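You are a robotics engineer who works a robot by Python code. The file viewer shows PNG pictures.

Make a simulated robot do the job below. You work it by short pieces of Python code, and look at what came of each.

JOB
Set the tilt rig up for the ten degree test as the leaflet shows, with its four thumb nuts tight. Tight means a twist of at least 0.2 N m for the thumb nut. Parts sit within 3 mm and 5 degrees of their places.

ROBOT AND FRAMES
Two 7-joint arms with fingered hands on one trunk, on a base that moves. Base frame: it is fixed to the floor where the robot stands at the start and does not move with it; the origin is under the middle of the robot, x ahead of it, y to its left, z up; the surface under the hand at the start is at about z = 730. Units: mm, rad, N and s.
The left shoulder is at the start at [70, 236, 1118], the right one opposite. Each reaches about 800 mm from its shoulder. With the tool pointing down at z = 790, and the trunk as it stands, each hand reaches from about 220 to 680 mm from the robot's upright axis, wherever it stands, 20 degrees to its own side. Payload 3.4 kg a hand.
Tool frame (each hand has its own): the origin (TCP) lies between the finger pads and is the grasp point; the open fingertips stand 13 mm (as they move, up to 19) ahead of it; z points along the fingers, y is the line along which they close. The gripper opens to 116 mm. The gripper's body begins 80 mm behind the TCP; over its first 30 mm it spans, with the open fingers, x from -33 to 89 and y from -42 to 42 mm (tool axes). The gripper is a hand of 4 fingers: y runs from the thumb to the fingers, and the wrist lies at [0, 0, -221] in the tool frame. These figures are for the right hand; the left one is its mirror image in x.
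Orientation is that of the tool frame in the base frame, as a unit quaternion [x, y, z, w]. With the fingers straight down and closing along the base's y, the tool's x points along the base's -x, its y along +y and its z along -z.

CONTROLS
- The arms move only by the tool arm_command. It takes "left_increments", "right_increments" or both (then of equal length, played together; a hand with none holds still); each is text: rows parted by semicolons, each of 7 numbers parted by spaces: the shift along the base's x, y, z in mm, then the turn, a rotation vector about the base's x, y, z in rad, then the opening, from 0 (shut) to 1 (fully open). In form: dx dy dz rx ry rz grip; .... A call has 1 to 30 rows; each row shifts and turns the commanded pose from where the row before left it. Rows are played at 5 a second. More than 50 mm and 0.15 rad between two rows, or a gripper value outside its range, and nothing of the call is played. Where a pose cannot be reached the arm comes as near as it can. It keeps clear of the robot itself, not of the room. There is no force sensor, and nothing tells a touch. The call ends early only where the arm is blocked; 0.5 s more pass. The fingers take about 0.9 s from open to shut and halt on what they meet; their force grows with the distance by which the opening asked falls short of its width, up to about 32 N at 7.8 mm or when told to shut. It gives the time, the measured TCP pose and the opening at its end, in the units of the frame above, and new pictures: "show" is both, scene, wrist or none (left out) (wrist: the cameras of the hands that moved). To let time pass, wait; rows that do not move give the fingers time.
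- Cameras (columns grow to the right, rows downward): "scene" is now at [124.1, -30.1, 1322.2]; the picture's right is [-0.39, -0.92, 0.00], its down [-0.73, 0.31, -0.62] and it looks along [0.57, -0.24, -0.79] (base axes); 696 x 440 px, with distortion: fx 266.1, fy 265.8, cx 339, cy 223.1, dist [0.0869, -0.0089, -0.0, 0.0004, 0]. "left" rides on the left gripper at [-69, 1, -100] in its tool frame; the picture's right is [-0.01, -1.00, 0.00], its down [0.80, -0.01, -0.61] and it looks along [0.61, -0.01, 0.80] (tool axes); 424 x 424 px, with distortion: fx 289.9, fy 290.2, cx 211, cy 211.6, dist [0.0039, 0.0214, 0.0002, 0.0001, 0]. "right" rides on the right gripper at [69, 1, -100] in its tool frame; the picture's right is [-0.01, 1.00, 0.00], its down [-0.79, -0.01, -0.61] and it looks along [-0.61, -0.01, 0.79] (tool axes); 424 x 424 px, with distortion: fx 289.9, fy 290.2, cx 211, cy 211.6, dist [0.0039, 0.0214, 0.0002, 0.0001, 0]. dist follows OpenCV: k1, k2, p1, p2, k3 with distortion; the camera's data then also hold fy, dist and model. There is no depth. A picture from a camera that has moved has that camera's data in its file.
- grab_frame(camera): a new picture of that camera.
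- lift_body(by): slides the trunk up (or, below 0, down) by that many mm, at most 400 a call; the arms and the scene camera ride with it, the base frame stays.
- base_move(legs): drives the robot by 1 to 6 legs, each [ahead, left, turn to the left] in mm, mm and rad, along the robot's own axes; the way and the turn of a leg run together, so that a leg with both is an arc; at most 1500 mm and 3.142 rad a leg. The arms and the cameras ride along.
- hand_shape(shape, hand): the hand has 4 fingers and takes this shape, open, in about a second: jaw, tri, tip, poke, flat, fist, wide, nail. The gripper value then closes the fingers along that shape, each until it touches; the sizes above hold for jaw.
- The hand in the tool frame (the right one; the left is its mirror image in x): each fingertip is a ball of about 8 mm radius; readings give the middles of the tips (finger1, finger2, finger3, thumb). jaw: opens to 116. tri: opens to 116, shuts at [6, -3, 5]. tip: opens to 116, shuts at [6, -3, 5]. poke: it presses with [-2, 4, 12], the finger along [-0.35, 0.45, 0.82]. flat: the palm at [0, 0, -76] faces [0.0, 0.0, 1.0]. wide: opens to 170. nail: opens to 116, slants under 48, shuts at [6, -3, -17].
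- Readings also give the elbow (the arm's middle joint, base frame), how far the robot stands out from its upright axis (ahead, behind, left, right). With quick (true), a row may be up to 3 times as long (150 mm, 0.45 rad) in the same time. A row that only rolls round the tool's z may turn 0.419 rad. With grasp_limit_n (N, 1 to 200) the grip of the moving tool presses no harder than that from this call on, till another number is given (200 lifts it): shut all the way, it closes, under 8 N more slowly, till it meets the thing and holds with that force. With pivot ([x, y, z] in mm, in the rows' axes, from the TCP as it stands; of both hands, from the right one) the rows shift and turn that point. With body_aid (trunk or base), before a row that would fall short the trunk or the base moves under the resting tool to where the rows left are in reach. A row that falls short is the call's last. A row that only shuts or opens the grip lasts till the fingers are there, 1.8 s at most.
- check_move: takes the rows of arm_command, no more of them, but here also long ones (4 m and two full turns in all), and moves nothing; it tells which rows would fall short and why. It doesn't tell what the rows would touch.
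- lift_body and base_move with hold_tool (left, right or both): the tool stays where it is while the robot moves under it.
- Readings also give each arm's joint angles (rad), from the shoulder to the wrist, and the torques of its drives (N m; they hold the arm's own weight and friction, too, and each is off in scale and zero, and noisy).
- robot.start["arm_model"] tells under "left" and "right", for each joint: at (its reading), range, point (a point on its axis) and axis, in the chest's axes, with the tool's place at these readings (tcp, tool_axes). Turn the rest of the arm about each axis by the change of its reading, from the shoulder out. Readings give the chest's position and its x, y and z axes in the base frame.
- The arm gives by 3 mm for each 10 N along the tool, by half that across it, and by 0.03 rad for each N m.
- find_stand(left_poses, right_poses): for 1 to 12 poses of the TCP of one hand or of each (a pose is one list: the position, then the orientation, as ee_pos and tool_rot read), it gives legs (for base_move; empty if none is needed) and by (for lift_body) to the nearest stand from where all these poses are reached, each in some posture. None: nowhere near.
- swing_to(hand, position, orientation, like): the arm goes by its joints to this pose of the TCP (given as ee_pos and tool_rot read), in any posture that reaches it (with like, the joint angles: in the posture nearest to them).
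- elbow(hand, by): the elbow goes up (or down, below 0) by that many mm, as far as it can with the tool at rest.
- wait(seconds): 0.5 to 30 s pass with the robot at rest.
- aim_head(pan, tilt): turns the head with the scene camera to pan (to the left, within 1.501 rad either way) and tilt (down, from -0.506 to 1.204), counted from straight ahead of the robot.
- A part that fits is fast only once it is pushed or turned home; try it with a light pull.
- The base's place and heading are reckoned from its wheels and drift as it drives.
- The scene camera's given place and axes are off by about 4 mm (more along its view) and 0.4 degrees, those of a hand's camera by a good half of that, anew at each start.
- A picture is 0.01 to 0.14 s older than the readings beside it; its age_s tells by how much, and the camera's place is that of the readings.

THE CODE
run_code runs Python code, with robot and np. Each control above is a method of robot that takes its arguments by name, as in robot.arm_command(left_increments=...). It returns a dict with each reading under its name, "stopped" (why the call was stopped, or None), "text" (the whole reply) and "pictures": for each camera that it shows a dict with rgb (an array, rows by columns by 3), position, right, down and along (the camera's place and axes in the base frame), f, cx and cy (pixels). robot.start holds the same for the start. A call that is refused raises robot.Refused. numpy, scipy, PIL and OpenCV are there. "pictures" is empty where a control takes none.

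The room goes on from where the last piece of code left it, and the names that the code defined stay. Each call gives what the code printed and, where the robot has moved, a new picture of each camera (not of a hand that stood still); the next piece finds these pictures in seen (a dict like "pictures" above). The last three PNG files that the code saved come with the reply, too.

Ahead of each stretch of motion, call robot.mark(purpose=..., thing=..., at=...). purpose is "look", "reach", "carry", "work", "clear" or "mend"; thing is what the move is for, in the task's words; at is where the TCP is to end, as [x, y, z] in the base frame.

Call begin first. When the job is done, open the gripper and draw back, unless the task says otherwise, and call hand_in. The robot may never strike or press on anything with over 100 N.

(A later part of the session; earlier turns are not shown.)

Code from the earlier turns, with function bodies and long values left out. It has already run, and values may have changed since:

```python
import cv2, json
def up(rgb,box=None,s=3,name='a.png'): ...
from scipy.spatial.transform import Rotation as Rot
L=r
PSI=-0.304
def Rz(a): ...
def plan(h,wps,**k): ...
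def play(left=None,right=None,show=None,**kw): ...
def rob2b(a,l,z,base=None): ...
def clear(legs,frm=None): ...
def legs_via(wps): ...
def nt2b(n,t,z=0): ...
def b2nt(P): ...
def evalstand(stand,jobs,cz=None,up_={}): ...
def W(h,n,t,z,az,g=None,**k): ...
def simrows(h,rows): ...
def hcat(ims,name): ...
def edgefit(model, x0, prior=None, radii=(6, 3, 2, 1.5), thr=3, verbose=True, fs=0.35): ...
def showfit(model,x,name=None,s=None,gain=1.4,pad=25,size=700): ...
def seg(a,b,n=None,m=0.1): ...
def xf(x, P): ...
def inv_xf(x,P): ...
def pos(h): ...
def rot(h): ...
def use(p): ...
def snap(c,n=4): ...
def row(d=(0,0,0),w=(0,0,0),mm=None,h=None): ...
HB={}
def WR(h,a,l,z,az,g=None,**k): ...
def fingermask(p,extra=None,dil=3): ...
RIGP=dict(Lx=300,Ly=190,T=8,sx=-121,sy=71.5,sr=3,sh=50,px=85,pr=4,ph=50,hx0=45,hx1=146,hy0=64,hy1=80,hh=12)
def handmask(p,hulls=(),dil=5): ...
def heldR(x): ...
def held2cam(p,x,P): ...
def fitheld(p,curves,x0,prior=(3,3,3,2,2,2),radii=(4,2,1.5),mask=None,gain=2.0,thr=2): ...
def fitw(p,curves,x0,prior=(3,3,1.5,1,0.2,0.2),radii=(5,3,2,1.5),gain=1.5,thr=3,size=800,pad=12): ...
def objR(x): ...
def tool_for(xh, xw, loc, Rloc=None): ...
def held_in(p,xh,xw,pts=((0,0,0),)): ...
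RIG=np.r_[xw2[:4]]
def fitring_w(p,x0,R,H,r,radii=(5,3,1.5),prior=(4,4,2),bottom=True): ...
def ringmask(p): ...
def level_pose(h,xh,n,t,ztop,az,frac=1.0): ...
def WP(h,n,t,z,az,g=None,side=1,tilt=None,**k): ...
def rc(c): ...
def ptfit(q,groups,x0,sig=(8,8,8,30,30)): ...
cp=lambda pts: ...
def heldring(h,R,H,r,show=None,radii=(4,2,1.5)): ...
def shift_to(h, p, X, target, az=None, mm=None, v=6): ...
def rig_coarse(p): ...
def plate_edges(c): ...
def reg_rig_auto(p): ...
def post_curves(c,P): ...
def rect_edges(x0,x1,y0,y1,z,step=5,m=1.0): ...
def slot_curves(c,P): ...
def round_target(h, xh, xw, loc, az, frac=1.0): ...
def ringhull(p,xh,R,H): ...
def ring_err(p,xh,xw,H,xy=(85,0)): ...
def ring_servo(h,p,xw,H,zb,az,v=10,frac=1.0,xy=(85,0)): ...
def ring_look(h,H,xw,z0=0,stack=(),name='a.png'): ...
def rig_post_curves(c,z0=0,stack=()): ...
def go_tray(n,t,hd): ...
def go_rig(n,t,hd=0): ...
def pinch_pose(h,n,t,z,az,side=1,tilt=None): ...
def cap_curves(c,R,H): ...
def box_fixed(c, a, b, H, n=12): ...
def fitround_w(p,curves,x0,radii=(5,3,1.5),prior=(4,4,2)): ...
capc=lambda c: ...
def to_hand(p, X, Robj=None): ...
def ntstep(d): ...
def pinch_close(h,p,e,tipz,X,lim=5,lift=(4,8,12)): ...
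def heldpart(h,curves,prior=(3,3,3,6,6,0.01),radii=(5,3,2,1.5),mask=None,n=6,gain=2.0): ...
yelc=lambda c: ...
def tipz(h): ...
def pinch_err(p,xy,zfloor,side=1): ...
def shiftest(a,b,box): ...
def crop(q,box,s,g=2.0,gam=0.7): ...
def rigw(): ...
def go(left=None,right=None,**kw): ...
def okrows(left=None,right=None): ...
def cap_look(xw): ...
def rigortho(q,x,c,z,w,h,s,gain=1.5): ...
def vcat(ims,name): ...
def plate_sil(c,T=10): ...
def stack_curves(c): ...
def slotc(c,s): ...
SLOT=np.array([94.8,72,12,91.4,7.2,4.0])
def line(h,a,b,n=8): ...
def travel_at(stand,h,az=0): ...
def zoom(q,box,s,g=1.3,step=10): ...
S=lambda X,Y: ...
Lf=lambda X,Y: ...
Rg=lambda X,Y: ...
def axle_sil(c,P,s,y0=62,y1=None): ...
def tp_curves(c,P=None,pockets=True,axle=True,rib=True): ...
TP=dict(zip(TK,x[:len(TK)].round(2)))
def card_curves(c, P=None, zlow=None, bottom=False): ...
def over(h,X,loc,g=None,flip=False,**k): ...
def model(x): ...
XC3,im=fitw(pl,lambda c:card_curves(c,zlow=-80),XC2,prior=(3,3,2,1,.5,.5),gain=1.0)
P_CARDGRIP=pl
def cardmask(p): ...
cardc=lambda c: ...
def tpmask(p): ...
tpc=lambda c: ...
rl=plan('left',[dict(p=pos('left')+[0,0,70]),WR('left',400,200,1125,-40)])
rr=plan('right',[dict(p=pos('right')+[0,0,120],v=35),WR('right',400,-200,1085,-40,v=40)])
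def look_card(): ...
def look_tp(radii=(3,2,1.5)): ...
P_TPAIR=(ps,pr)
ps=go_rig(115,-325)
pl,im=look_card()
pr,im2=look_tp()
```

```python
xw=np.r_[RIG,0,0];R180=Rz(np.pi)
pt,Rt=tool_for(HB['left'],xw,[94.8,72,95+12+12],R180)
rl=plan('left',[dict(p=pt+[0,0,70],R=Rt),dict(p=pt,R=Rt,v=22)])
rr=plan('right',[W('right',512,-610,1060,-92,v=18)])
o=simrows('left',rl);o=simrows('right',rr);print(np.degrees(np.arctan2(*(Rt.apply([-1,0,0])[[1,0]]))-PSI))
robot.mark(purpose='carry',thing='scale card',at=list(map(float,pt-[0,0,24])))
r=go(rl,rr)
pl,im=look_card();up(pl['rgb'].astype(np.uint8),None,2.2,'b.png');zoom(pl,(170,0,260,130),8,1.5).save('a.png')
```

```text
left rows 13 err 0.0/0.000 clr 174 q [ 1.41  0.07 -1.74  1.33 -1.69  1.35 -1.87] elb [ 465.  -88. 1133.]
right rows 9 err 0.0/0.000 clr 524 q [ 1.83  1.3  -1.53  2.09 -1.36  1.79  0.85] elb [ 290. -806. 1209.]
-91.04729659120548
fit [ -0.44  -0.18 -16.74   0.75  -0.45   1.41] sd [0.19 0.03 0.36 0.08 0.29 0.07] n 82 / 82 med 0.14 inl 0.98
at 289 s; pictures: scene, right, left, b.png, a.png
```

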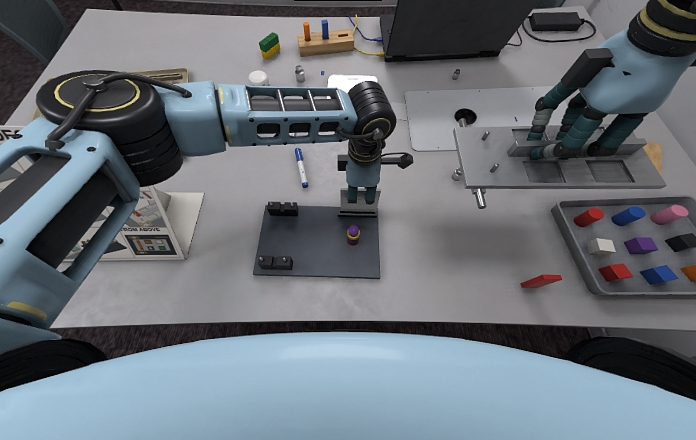

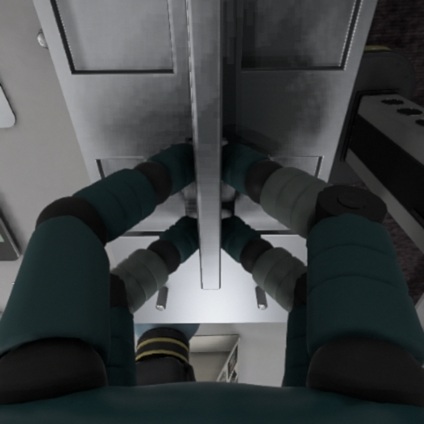

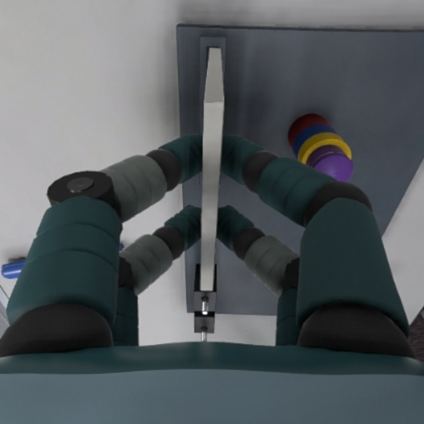

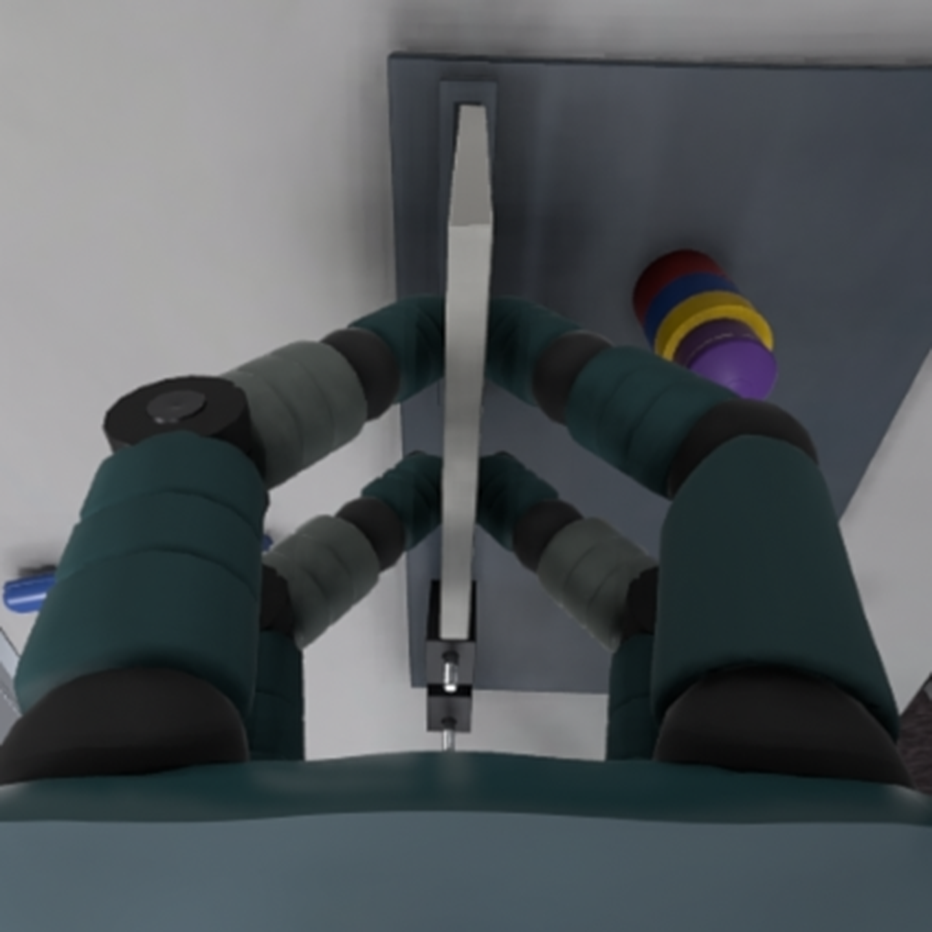

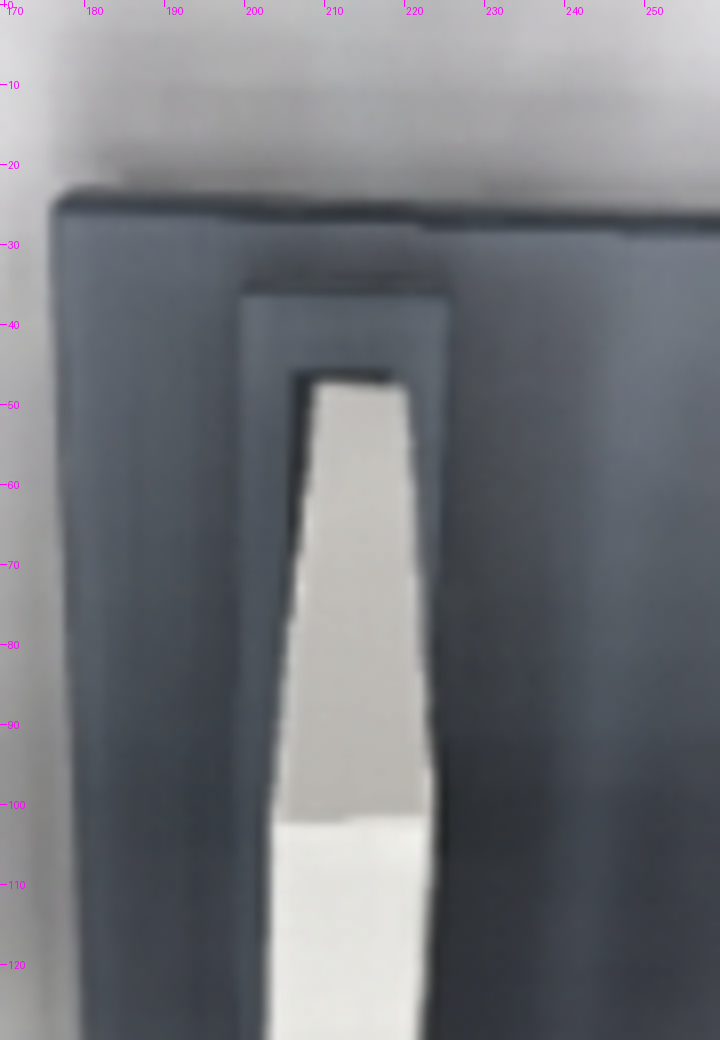

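```python
def hullmask(p,polys,dil=2):
    m=np.zeros(p['rgb'].shape[:2],np.uint8)
    for uv in polys: cv2.fillConvexPoly(m,cv2.convexHull(np.round(uv).astype(np.int32)),1)
    return cv2.dilate(m,np.ones((2*dil+1,)*2))>0
def boxpts(a,b,z0,z1): return np.array([[sx*a,sy*b,z] for sx in(1,-1) for sy in(1,-1) for z in(z0,z1)],float)
def plate_top(c):
    a_,b_=RIGP['Lx']/2,RIGP['Ly']/2
    return [seg([-a_,s*b_,0],[a_,s*b_,0],60,0.02) for s in(1,-1) if s*c[1]<b_-3]+[seg([s*a_,-b_,0 if s*c[0]<a_ else -10],[s*a_,b_,0 if s*c[0]<a_ else -10],40,0.03) for s in(1,-1)]
def slot_fine(c):
    cx,cy,hh,li,wi,w=SLOT
    return [seg([cx+li/2,cy+s*(wi/2+w),hh],[cx-10,cy+s*(wi/2+w),hh],24,0.01) for s in(1,-1)]+[seg([cx+li/2+SLW,cy-wi/2-w,hh],[cx+li/2+SLW,cy+wi/2+w,hh],8)]
SLW=5.0
def card_look(xw):
    p=snap('left',10)
    HB['left'],im=fitheld(p,cardc,HB['left'],prior=(2,2,2,2,1.5,1.5),radii=(3,2,1.5),mask=cardmask(p),gain=1.0)
    handmask(p,dil=3);p['mask']|=hullmask(p,[held2cam(p,HB['left'],boxpts(45,3,0,-95))],1)
    x,im2=fitw(p,lambda c:plate_top(c)+slot_fine(c)+stack_curves(c),xw,prior=(3,3,1.5,1,0.3,0.3),thr=2,radii=(4,2,1.5))
    P,w=held_in(p,HB['left'],x,[(-45,0,-95),(45,0,-95),(0,0,0)]);print('bottom ends',(P[:2]-[SLOT[0],SLOT[1],0]).round(2).tolist(),'top',(P[2]-[SLOT[0],SLOT[1],0]).round(2))
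    hcat([im,im2,rigortho(p,x,(125,72),12,60,40,10)],'a.png');return p,x,P
pl,xw,P=card_look(xw)
```

```text
fit [ -0.36  -0.18 -16.6    0.75  -0.33   1.41] sd [0.14 0.03 0.21 0.07 0.1  0.07] n 86 / 86 med 0.14 inl 0.98
fit [ 508.99 -267.71  742.    -91.99    0.29    0.01] sd [0.12 0.05 0.23 0.05 0.1  0.1 ] n 127 / 286 med 0.13 inl 0.95
bottom ends [[47.02, -1.27, 24.31], [-42.98, -0.74, 23.49]] top [  1.15  -0.48 118.9 ]
at 289 s; pictures: a.png
```

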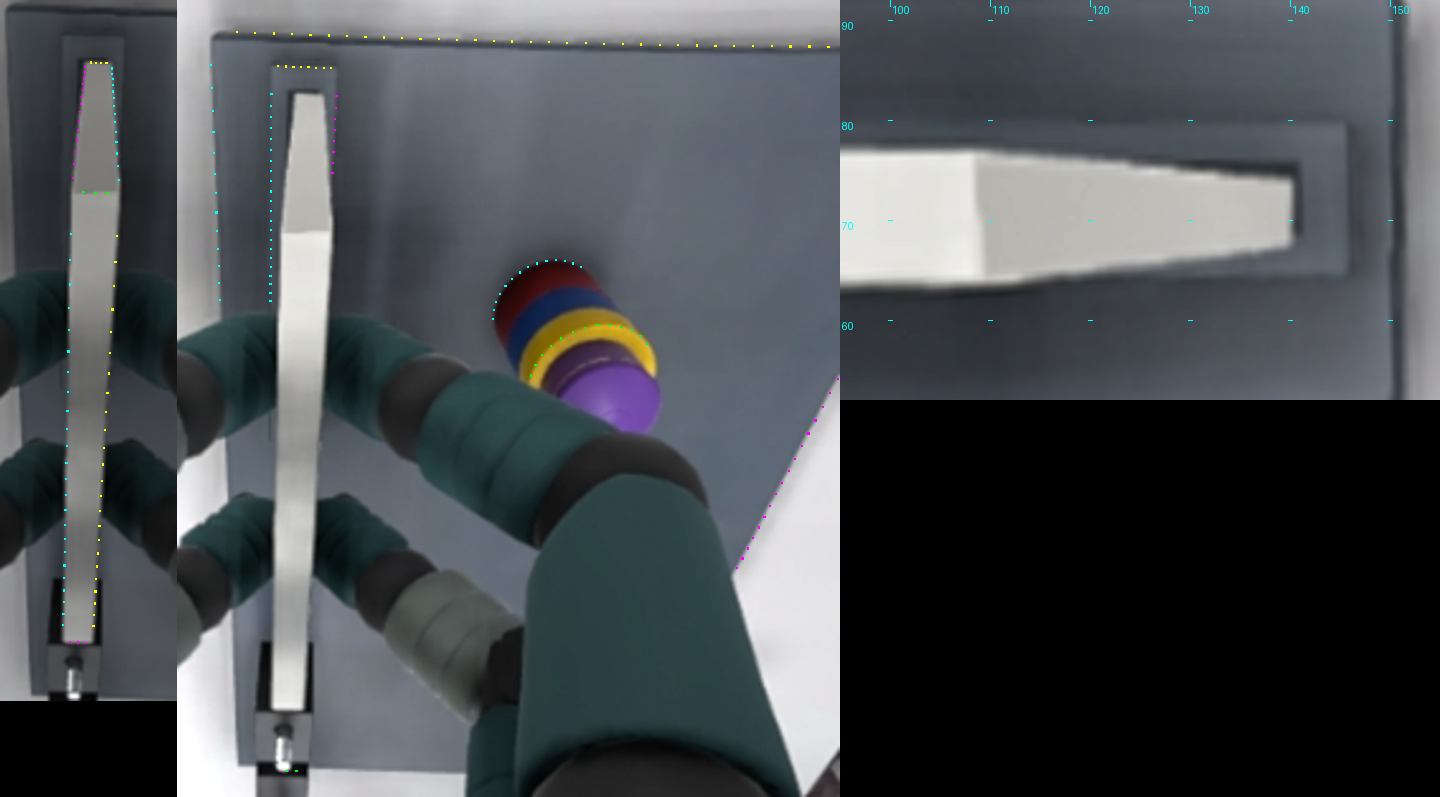

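```python
SLOT[0]=95.0
def card_to(p,xw,corner,tilt,v=5,n=0):
    # put the camera-side bottom corner at (x,y,z) relative to the slot centre; tilt>0 lowers that corner
    Rl=Rot.from_rotvec([0,np.radians(tilt),0])*R180
    loc=np.array([SLOT[0],SLOT[1],0])+corner-Rl.apply([-45,0,-95])
    use(p);pt,Rt=tool_for(HB['left'],xw,loc,Rl)
    return plan('left',[dict(p=pt,R=Rt,v=v,n=n)])
r=play(left=card_to(pl,xw,[43.5,0,14.5],2))
pl,xw,P=card_look(xw)
```

```text
fit [ -0.21  -0.23 -16.54   0.67  -0.36   1.35] sd [0.12 0.03 0.21 0.07 0.09 0.07] n 86 / 86 med 0.12 inl 0.99
fit [ 509.87 -266.34  741.1   -92.      0.34   -0.16] sd [0.12 0.06 0.24 0.05 0.1  0.1 ] n 124 / 286 med 0.13 inl 0.81
bottom ends [[43.53, 0.09, 15.12], [-46.42, 0.55, 18.0]] top [  1.59   0.25 111.51]
at 290 s; pictures: scene, left, a.png
```

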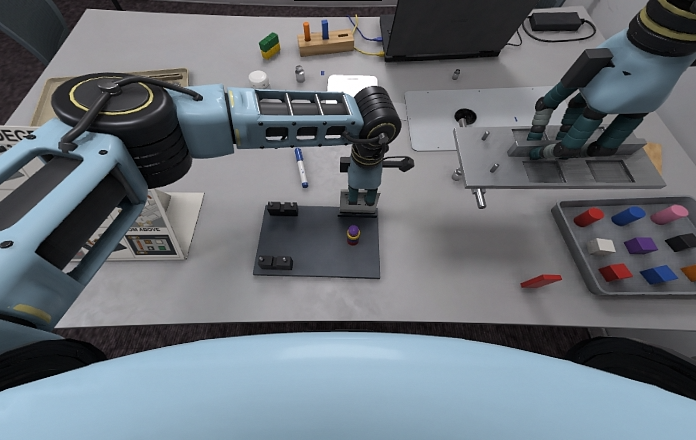

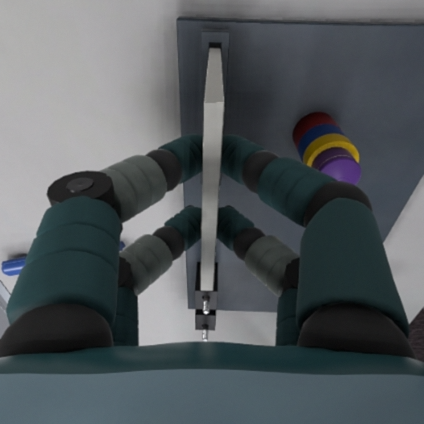

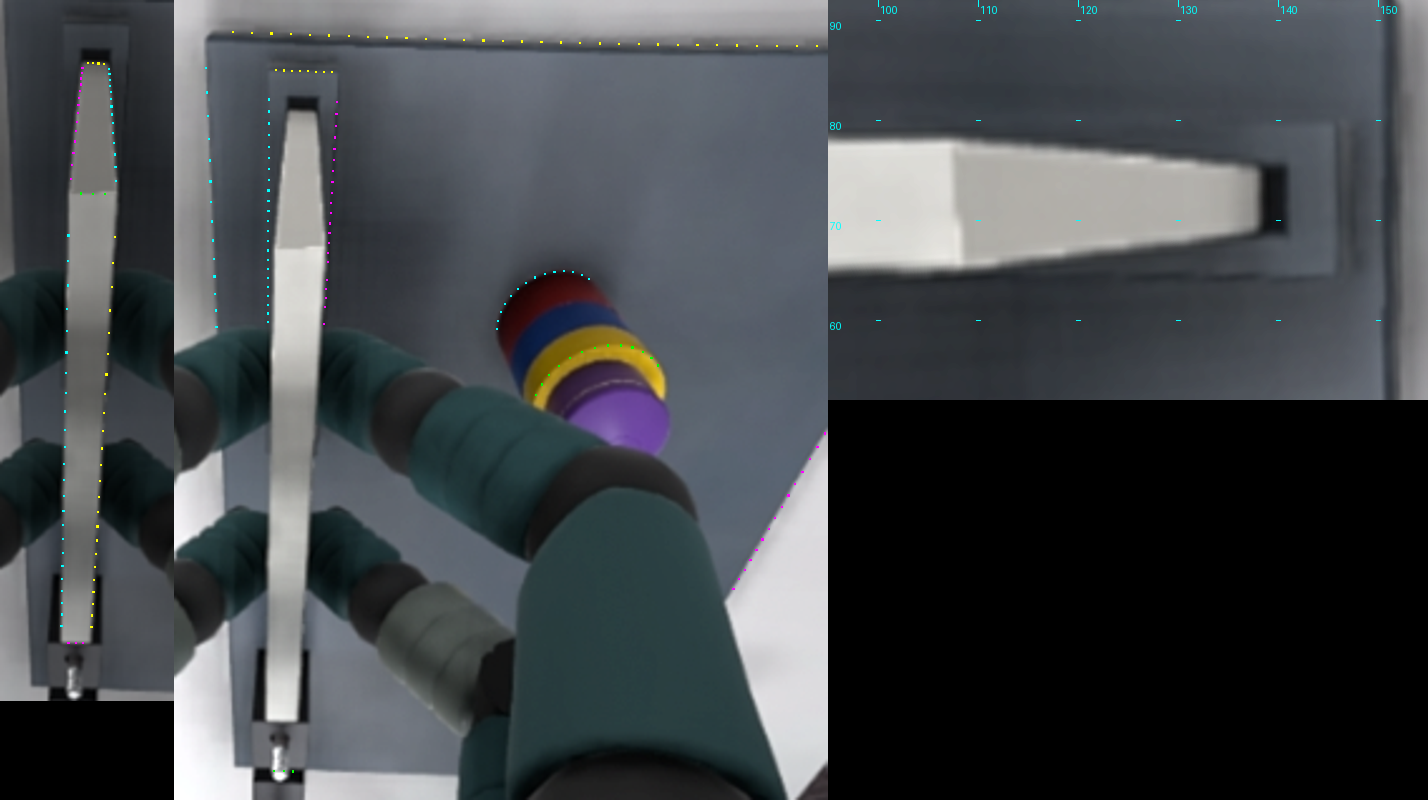

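```python
def card_wps(p,xw,lst):
    use(p);w=[]
    for corner,tilt,n in lst:
        Rl=Rot.from_rotvec([0,np.radians(tilt),0])*R180
        loc=np.array([SLOT[0],SLOT[1],0])+corner-Rl.apply([-45,0,-95])
        pt,Rt=tool_for(HB['left'],xw,loc,Rl);w.append(dict(p=pt,R=Rt,v=5,n=n))
    return plan('left',w,ease=False)
r=play(left=card_wps(pl,xw,[([44.3,0,10.7],2,2),([45.6,0,9.5],2,1),([45.4,0,6],0.4,2)]))
pl,xw,P=card_look(xw)
```

```text
fit [  0.19  -0.4  -15.68   0.25   0.46   1.49] sd [0.14 0.03 0.23 0.1  0.12 0.07] n 86 / 86 med 0.23 inl 0.97
fit [ 510.4  -266.53  741.45  -92.09    0.3    -0.1 ] sd [0.12 0.05 0.22 0.05 0.1  0.1 ] n 110 / 286 med 0.14 inl 0.91
bottom ends [[43.25, -0.19, 4.18], [-46.71, -0.26, 6.94]] top [  1.19  -0.66 100.51]
at 292 s; pictures: scene, left, a.png
```

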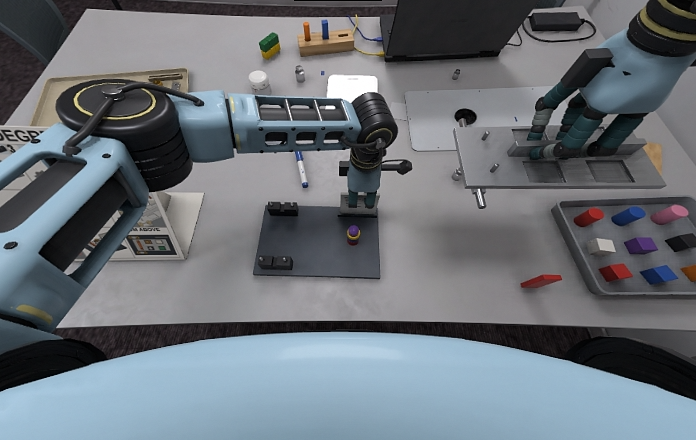

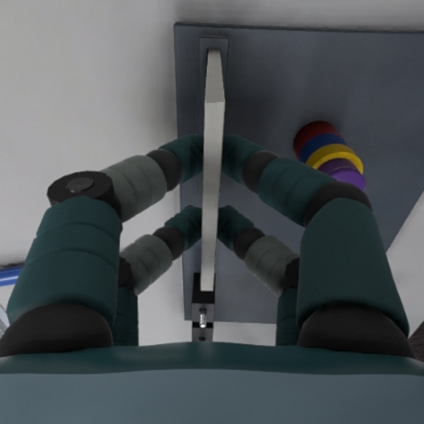

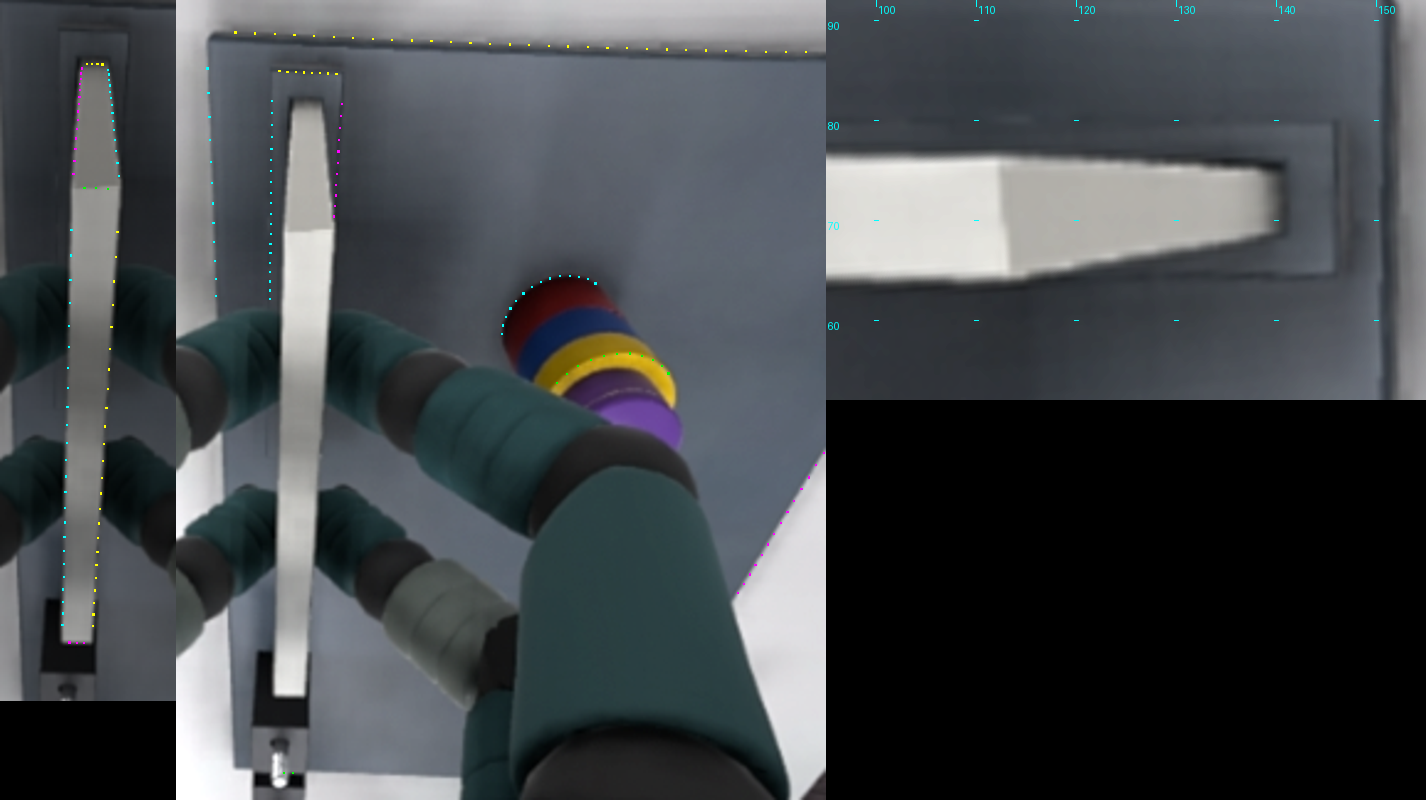

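```python
cardc=lambda c:card_curves(c,zlow=-80)
HB['left']=np.array([-0.21,-0.23,-16.54,0.67,-0.36,1.35]);pl,xw,P=card_look(xw)
r=play(left=card_wps(pl,xw,[([45.0,0,-1.2],0,3)]))
pl,xw,P=card_look(xw)
```

```text
fit [ -0.32  -0.39 -16.74   0.2   -0.47   1.47] sd [0.19 0.03 0.36 0.08 0.29 0.07] n 82 / 82 med 0.13 inl 0.99
fit [ 510.41 -266.53  741.48  -92.09    0.31   -0.09] sd [0.12 0.05 0.22 0.05 0.1  0.09] n 110 / 286 med 0.14 inl 0.9
bottom ends [[45.33, -0.07, 5.91], [-44.66, -0.16, 7.2]] top [  1.7   -0.65 101.54]
fit [ -0.32  -0.28 -16.77   0.56  -0.38   1.4 ] sd [0.19 0.03 0.36 0.08 0.29 0.07] n 82 / 82 med 0.16 inl 0.99
fit [ 509.31 -265.89  740.8   -91.95    0.25   -0.04] sd [0.13 0.06 0.23 0.05 0.11 0.1 ] n 110 / 286 med 0.13 inl 0.88
bottom ends [[44.6, 0.0, 0.07], [-45.4, -0.13, 0.04]] top [-0.43  0.07 95.06]
at 293 s; pictures: scene, left, a.png
```

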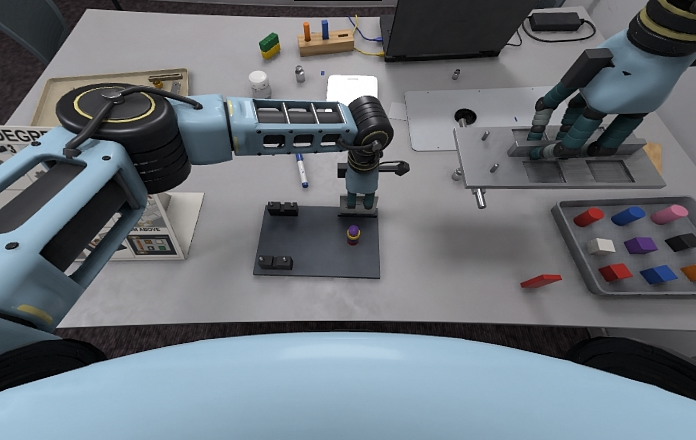

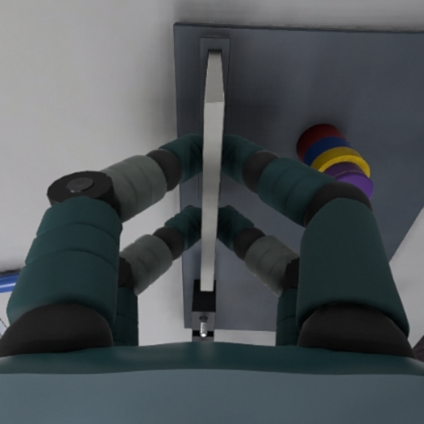

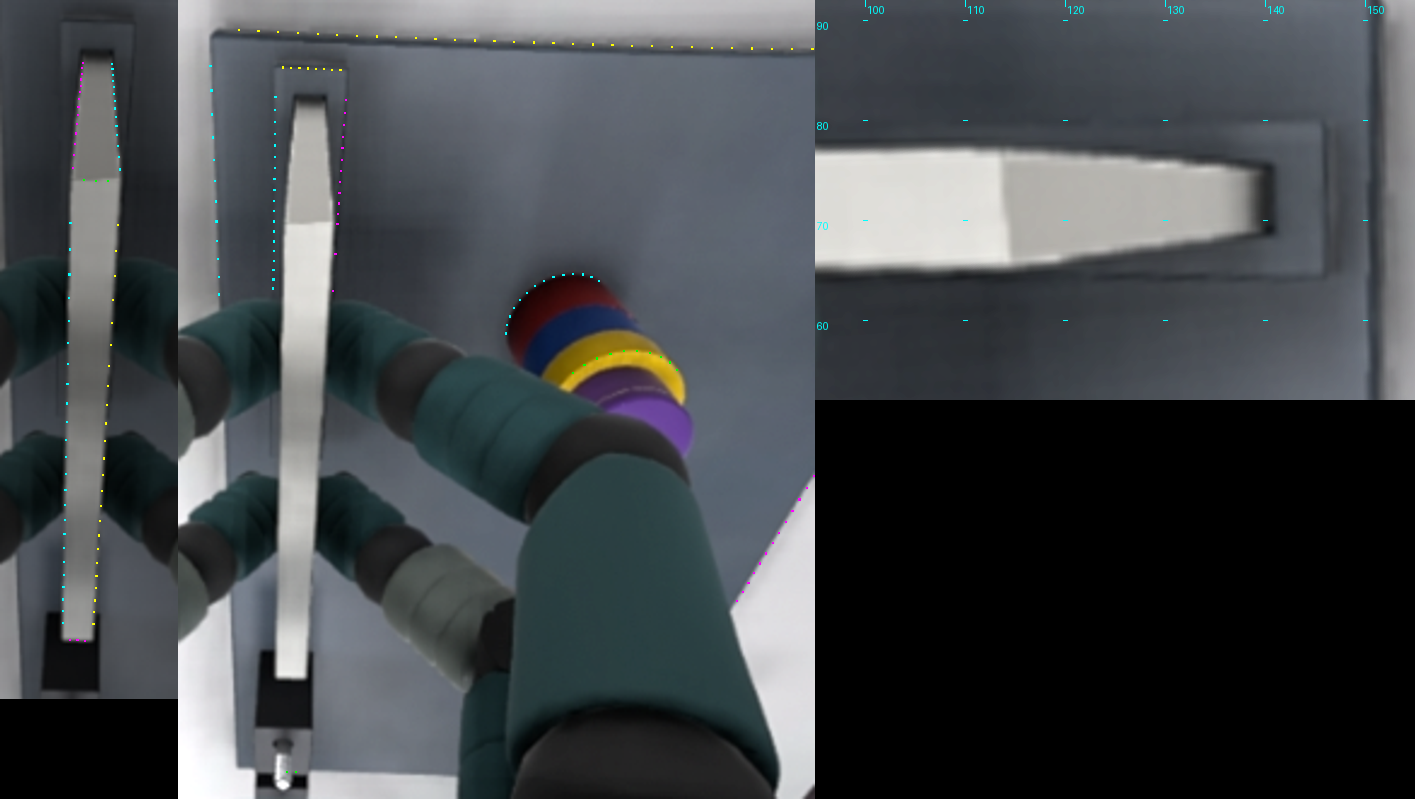

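```python
robot.mark(purpose='clear',thing='scale card',at=list(map(float,rob2b(440,230,1060))))
r=play(left=[row(mm=14),row(mm=24),row(mm=30),row(mm=30)])
print(L['left_finger_gap'],L['left_fingertips'])
pl,xw,P=card_look(xw)
```

```text
29.9 [[-19.5, 22.8, 5.0], [18.7, 23.0, 3.8], [19.4, -22.6, 3.7], [-19.4, -23.1, 4.4]]
fit [ -0.23   0.93 -16.85   0.87  -1.08   1.49] sd [0.23 0.03 0.79 0.09 0.52 0.06] n 79 / 82 med 0.12 inl 0.97
fit [ 510.27 -265.98  741.19  -92.02    0.09   -0.14] sd [0.12 0.06 0.21 0.06 0.12 0.09] n 111 / 286 med 0.18 inl 0.84
bottom ends [[45.6, -0.01, -0.8], [-44.39, 0.0, -1.76]] top [-0.41  0.4  93.72]
at 295 s; pictures: scene, left, a.png
```

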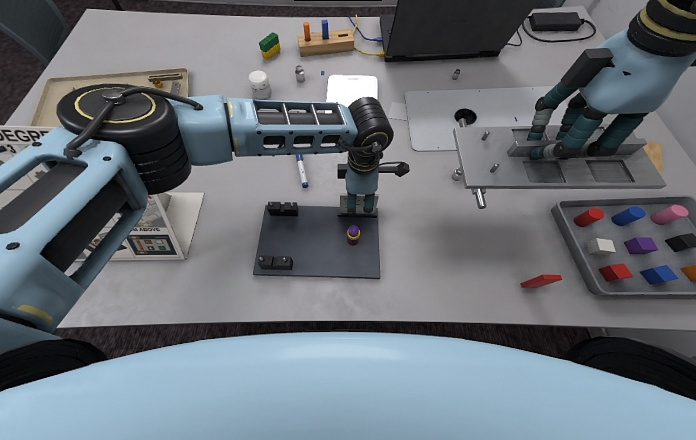

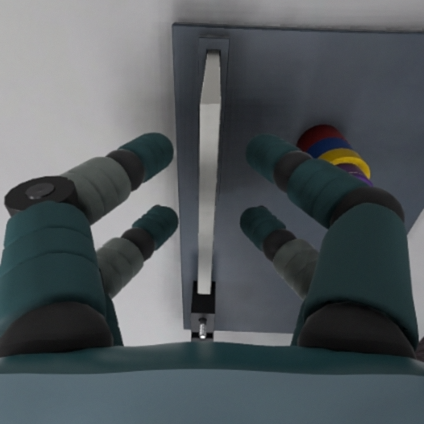

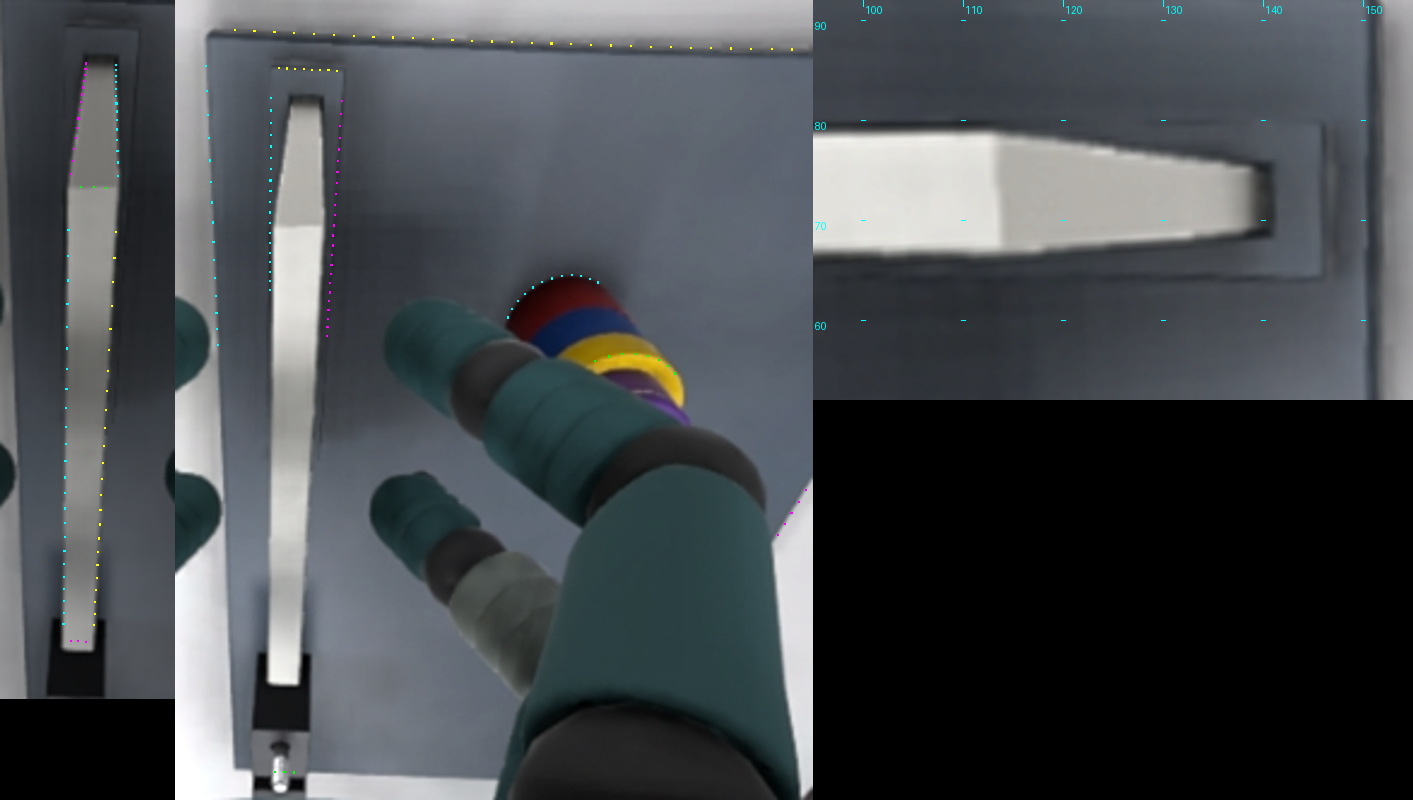

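```python
ps=snap('scene',16);pr,im=look_tp()
def held_world(p,xh):
    X=b2nt(p['tp']+p['tR'].apply(xh[:3]));R=Rz(-PSI)*p['tR']*Rot.from_matrix(heldR(xh));yaw=np.arctan2(R.as_matrix()[1,0],R.as_matrix()[0,0]);w=(Rz(-yaw)*R).as_rotvec()
    return np.r_[X,np.degrees([yaw,w[0],w[1]])]
Xa=held_world(pr,HB['right']);print(Xa)
zoom(ps,(440,105,675,220),6,1.3).save('a.png')
```

```text
fit [-93.4    0.42  15.9   -0.05   0.12  -0.26] sd [0.06 0.14 0.11 0.07 0.05 0.06] n 107 / 306 med 0.16 inl 0.76
[ 513.07 -517.73 1043.31  -91.56   -0.36   -0.37]
at 295 s; pictures: a.png
```

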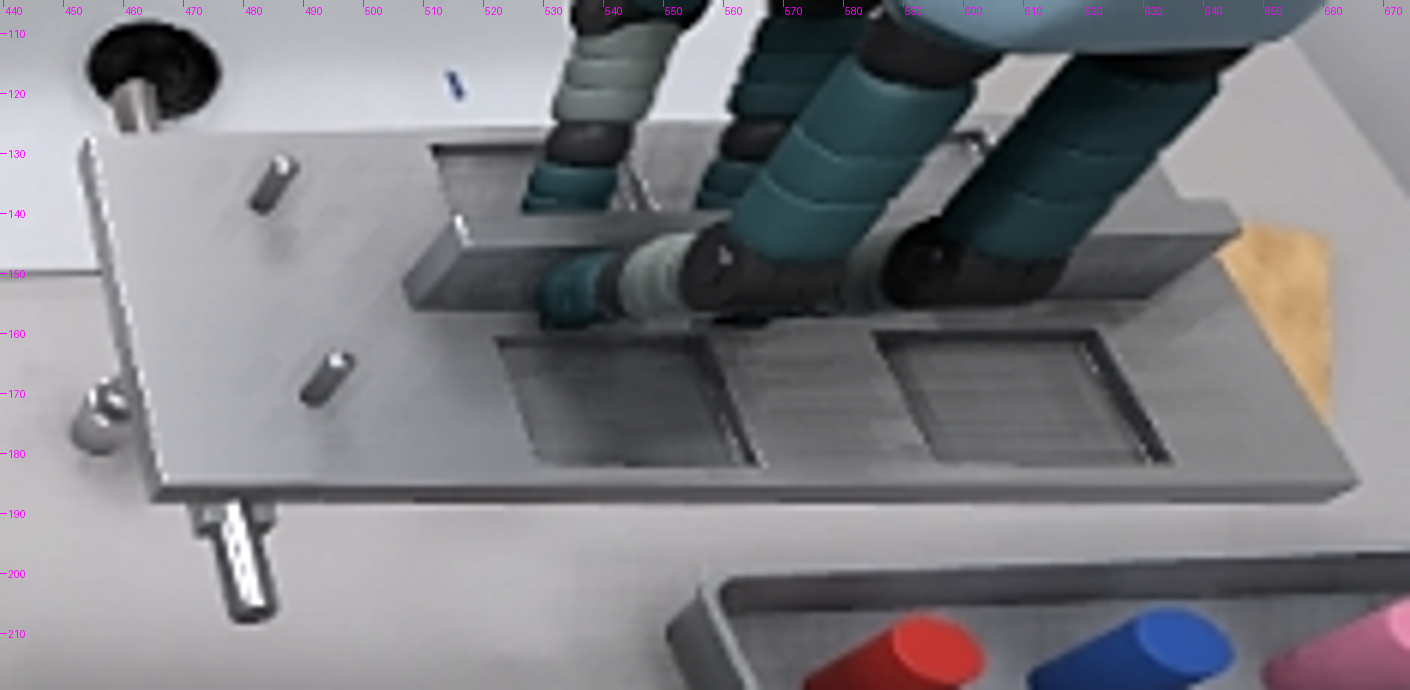

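```python
psA,prA=P_TPAIR
# picture A was taken under another registration: work in base-frame poses through the present one
XA=held_world(prA,np.array([-93.33,-0.6,16.34,1.26,0.41,0.49]))
for q in (ps,psA): q['mask']=fingermask(q,dil=4)
def tp_out(c,P):
    x0,x1,hw,T=P['x0'],P['x1'],P['hw'],P['T'];out=rect_edges(x0,x1,-hw,hw,0,(40,20))
    if c[0]<x0-40: out.append(seg([x0,-hw,-T],[x0,hw,-T],20))
    if c[1]<-hw-40: out.append(seg([12,-hw,-T],[x1,-hw,-T],30,0.03))
    return out
TP['T']=7;TP['ax']=0
def axl(c,P):
    out=[]
    for s in(1,-1): out+=[C+[P['ax'],0,0] for C in axle_sil(c-[P['ax'],0,0],P,s,64,80)]
    return out
Xa,im=fitw(ps,lambda c:tp_out(c,TP)+tp_curves(c,axle=False)[8:],Xa,prior=(3,3,3,1,1,1),gain=1.2)
XA,imA=fitw(psA,lambda c:tp_out(c,TP)+tp_curves(c,axle=False)[8:],XA,prior=(3,3,3,1,1,1),gain=1.0)
K3=['T','ax','az','ar']
def model(x):
    P=dict(TP);P.update(zip(K3,x[:4]));out=[]
    for q,X in((ps,x[4:10]),(psA,x[10:16])):
        c=inv_xf(X,q['position']);out+=[(q,xf(X,C)) for C in tp_out(c,P)+tp_curves(c,P,axle=False)[8:]+axl(c,P)]
    return out
x=edgefit(model,np.r_[7,-2,-5,5,Xa,XA],prior=[2,4,4,.3]+[3,3,3,1,1,1]*2,radii=(3,2,1.5,1.2))
ims=showfit(model,x,None,gain=1.2,size=1100,pad=10);vcat(ims,'a.png');xfit=x
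```

```text
fit [ 514.45 -517.16 1043.9   -91.75   -0.33   -0.81] sd [0.51 0.44 0.68 0.11 0.15 0.12] n 224 / 290 med 0.11 inl 0.93
fit [ 816.35  391.17 1070.16 -133.34    1.18   -0.42] sd [0.33 0.43 0.61 0.09 0.28 0.15] n 155 / 260 med 0.19 inl 0.9
fit [   7.42   -2.     -9.76    4.84  514.79 -517.49 1043.51  -91.74   -0.35   -0.83  816.49  391.25 1070.5  -133.35    0.85   -0.21] sd [0.2  1.11 1.52 0.13 0.5  0.45 0.67 0.1  0.14 0.11 0.32 0.42 0.6  0.09 0.18 0.14] n 431 / 598 med 0.14 inl 0.9
at 295 s; pictures: a.png
```

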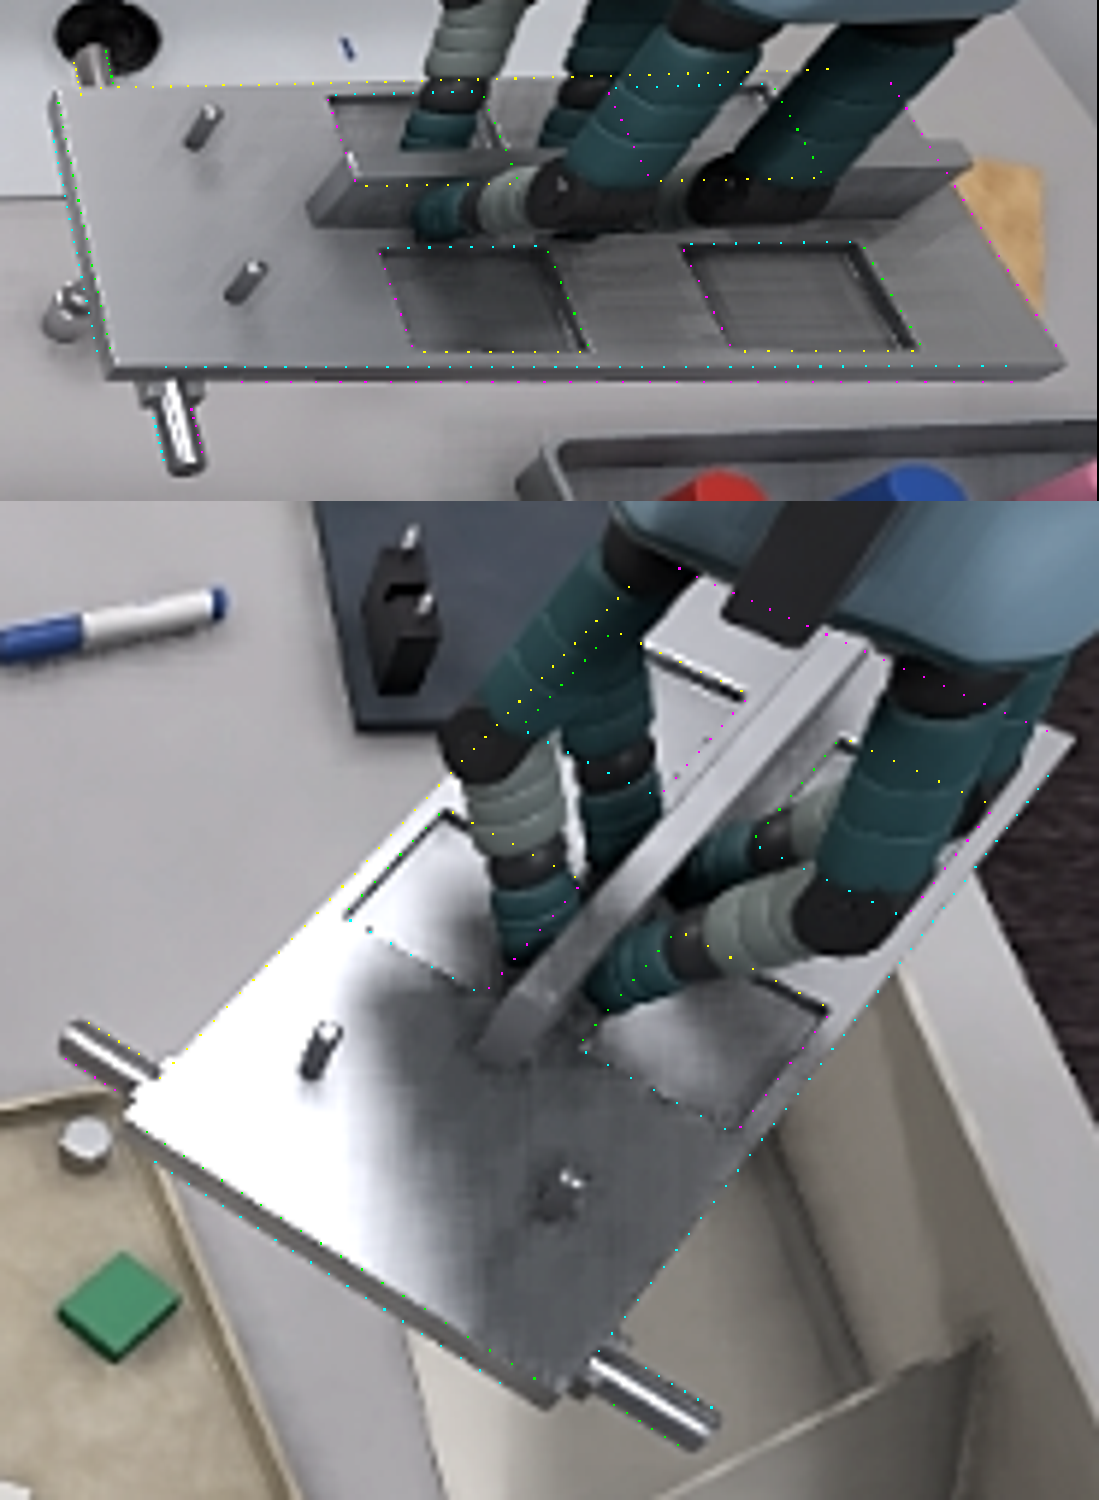

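```python
TP.update(T=7,ax=-0.6,az=-11.7,ar=5)
AXL=np.array([TP['ax'],0,TP['az']])
def tp_pose(xw,xh,ax,tilt,yaw=0,roll=0):
    Rl=Rz(np.radians(yaw))*Rot.from_rotvec([np.radians(roll),0,0])*Rot.from_rotvec([0,-np.radians(tilt),0])
    return tool_for(xh,xw,np.array(ax,float)-Rl.apply(AXL),Rl)
xw=np.r_[RIG,0,0]
pt,Rt=tp_pose(xw,HB['right'],[-95,0,54],11.5)
rl=plan('left',[dict(p=pos('left')+[0,0,55],v=25),WR('left',440,235,1060,0,g=40)])
rr=[row(h='right')]*5+plan('right',[dict(p=pt+[0,0,105],R=Rt,v=40),dict(p=pt,R=Rt,v=20)])
o=simrows('left',rl);o=simrows('right',rr);okrows(rl,rr)
# clearance of the plate's points from the card along the way
pts=np.array([[x_,y_,z_] for x_ in np.linspace(-21,219,13) for y_ in(-55,55) for z_ in(0,-8)]+[[0,s*y_,-17] for s in(1,-1) for y_ in(55,70,83)],float)
p_=pos('right');R_=rot('right')
for x_ in rr:
    p_=p_+x_[:3];R_=Rot.from_rotvec(x_[3:6])*R_;Q=inv_xf(xw,R_.apply(pts@heldR(HB['right']).T+HB['right'][:3])+p_)
    d=np.linalg.norm(np.maximum(np.abs(Q-[95,72,47.5])-[45,3,47.5],0),axis=1).min();print(round(d),end=' ')
```

```text
left rows 16 err 0.0/0.000 clr 101 q [ 1.79  1.01 -1.52  1.9  -1.37  1.76 -0.66] elb [ 360.  138. 1218.]
right rows 22 err 0.0/0.000 clr 237 q [ 1.46 -0.07 -1.84  1.41 -1.64  1.49  1.54] elb [ 461. -504. 1142.]
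218 218 218 218 218 210 188 164 147 134 121 108 107 104 99 89 71 53 36 21 14 14
at 295 s; pictures: scene
```

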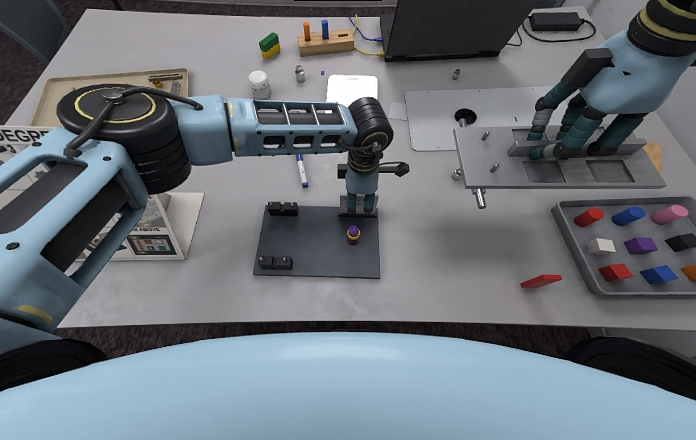

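```python
rr=[row(h='right')]*3+rr
def traj(h,rows,n):
    p_=pos(h);R_=rot(h);o=[]
    for i in range(n):
        if i<len(rows): p_=p_+rows[i][:3];R_=Rot.from_rotvec(rows[i][3:6])*R_
        o.append((p_,R_))
    return o
hp=np.array([[0,0,5],[0,60,-40],[0,-60,-40],[0,0,-100],[-85,0,-100],[0,0,-160],[0,0,-221]],float)
ds=[round(np.linalg.norm((Rr.apply(pts@heldR(HB['right']).T+HB['right'][:3])+pr_)[:,None]-(Rl.apply(hp)+pl_)[None],axis=2).min()) for (pl_,Rl),(pr_,Rr) in zip(traj('left',rl,len(rr)),traj('right',rr,len(rr)))];print(ds)
assert min(ds)>80
robot.mark(purpose='carry',thing='tilt plate',at=list(map(float,pt-[0,0,26])))
r=go(rl,rr)
ps=snap('scene',10);pl=snap('left',10);pr,im=look_tp()
hcat([zoom(ps,(240,180,400,290),5,1.3),zoom(pl,(200,0,424,180),4,1.5,20)],'a.png');up(pr['rgb'].astype(np.uint8),None,2,'b.png')
```

```text
[121, 103, 86, 87, 104, 128, 157, 187, 210, 212, 196, 186, 182, 186, 191, 188, 180, 168, 172, 188, 205, 223, 241, 257, 262]
fit [-93.37   0.59  16.08   0.59   0.07  -0.33] sd [0.06 0.14 0.12 0.09 0.06 0.06] n 103 / 306 med 0.33 inl 0.67
at 301 s; pictures: scene, right, left, a.png, b.png
```

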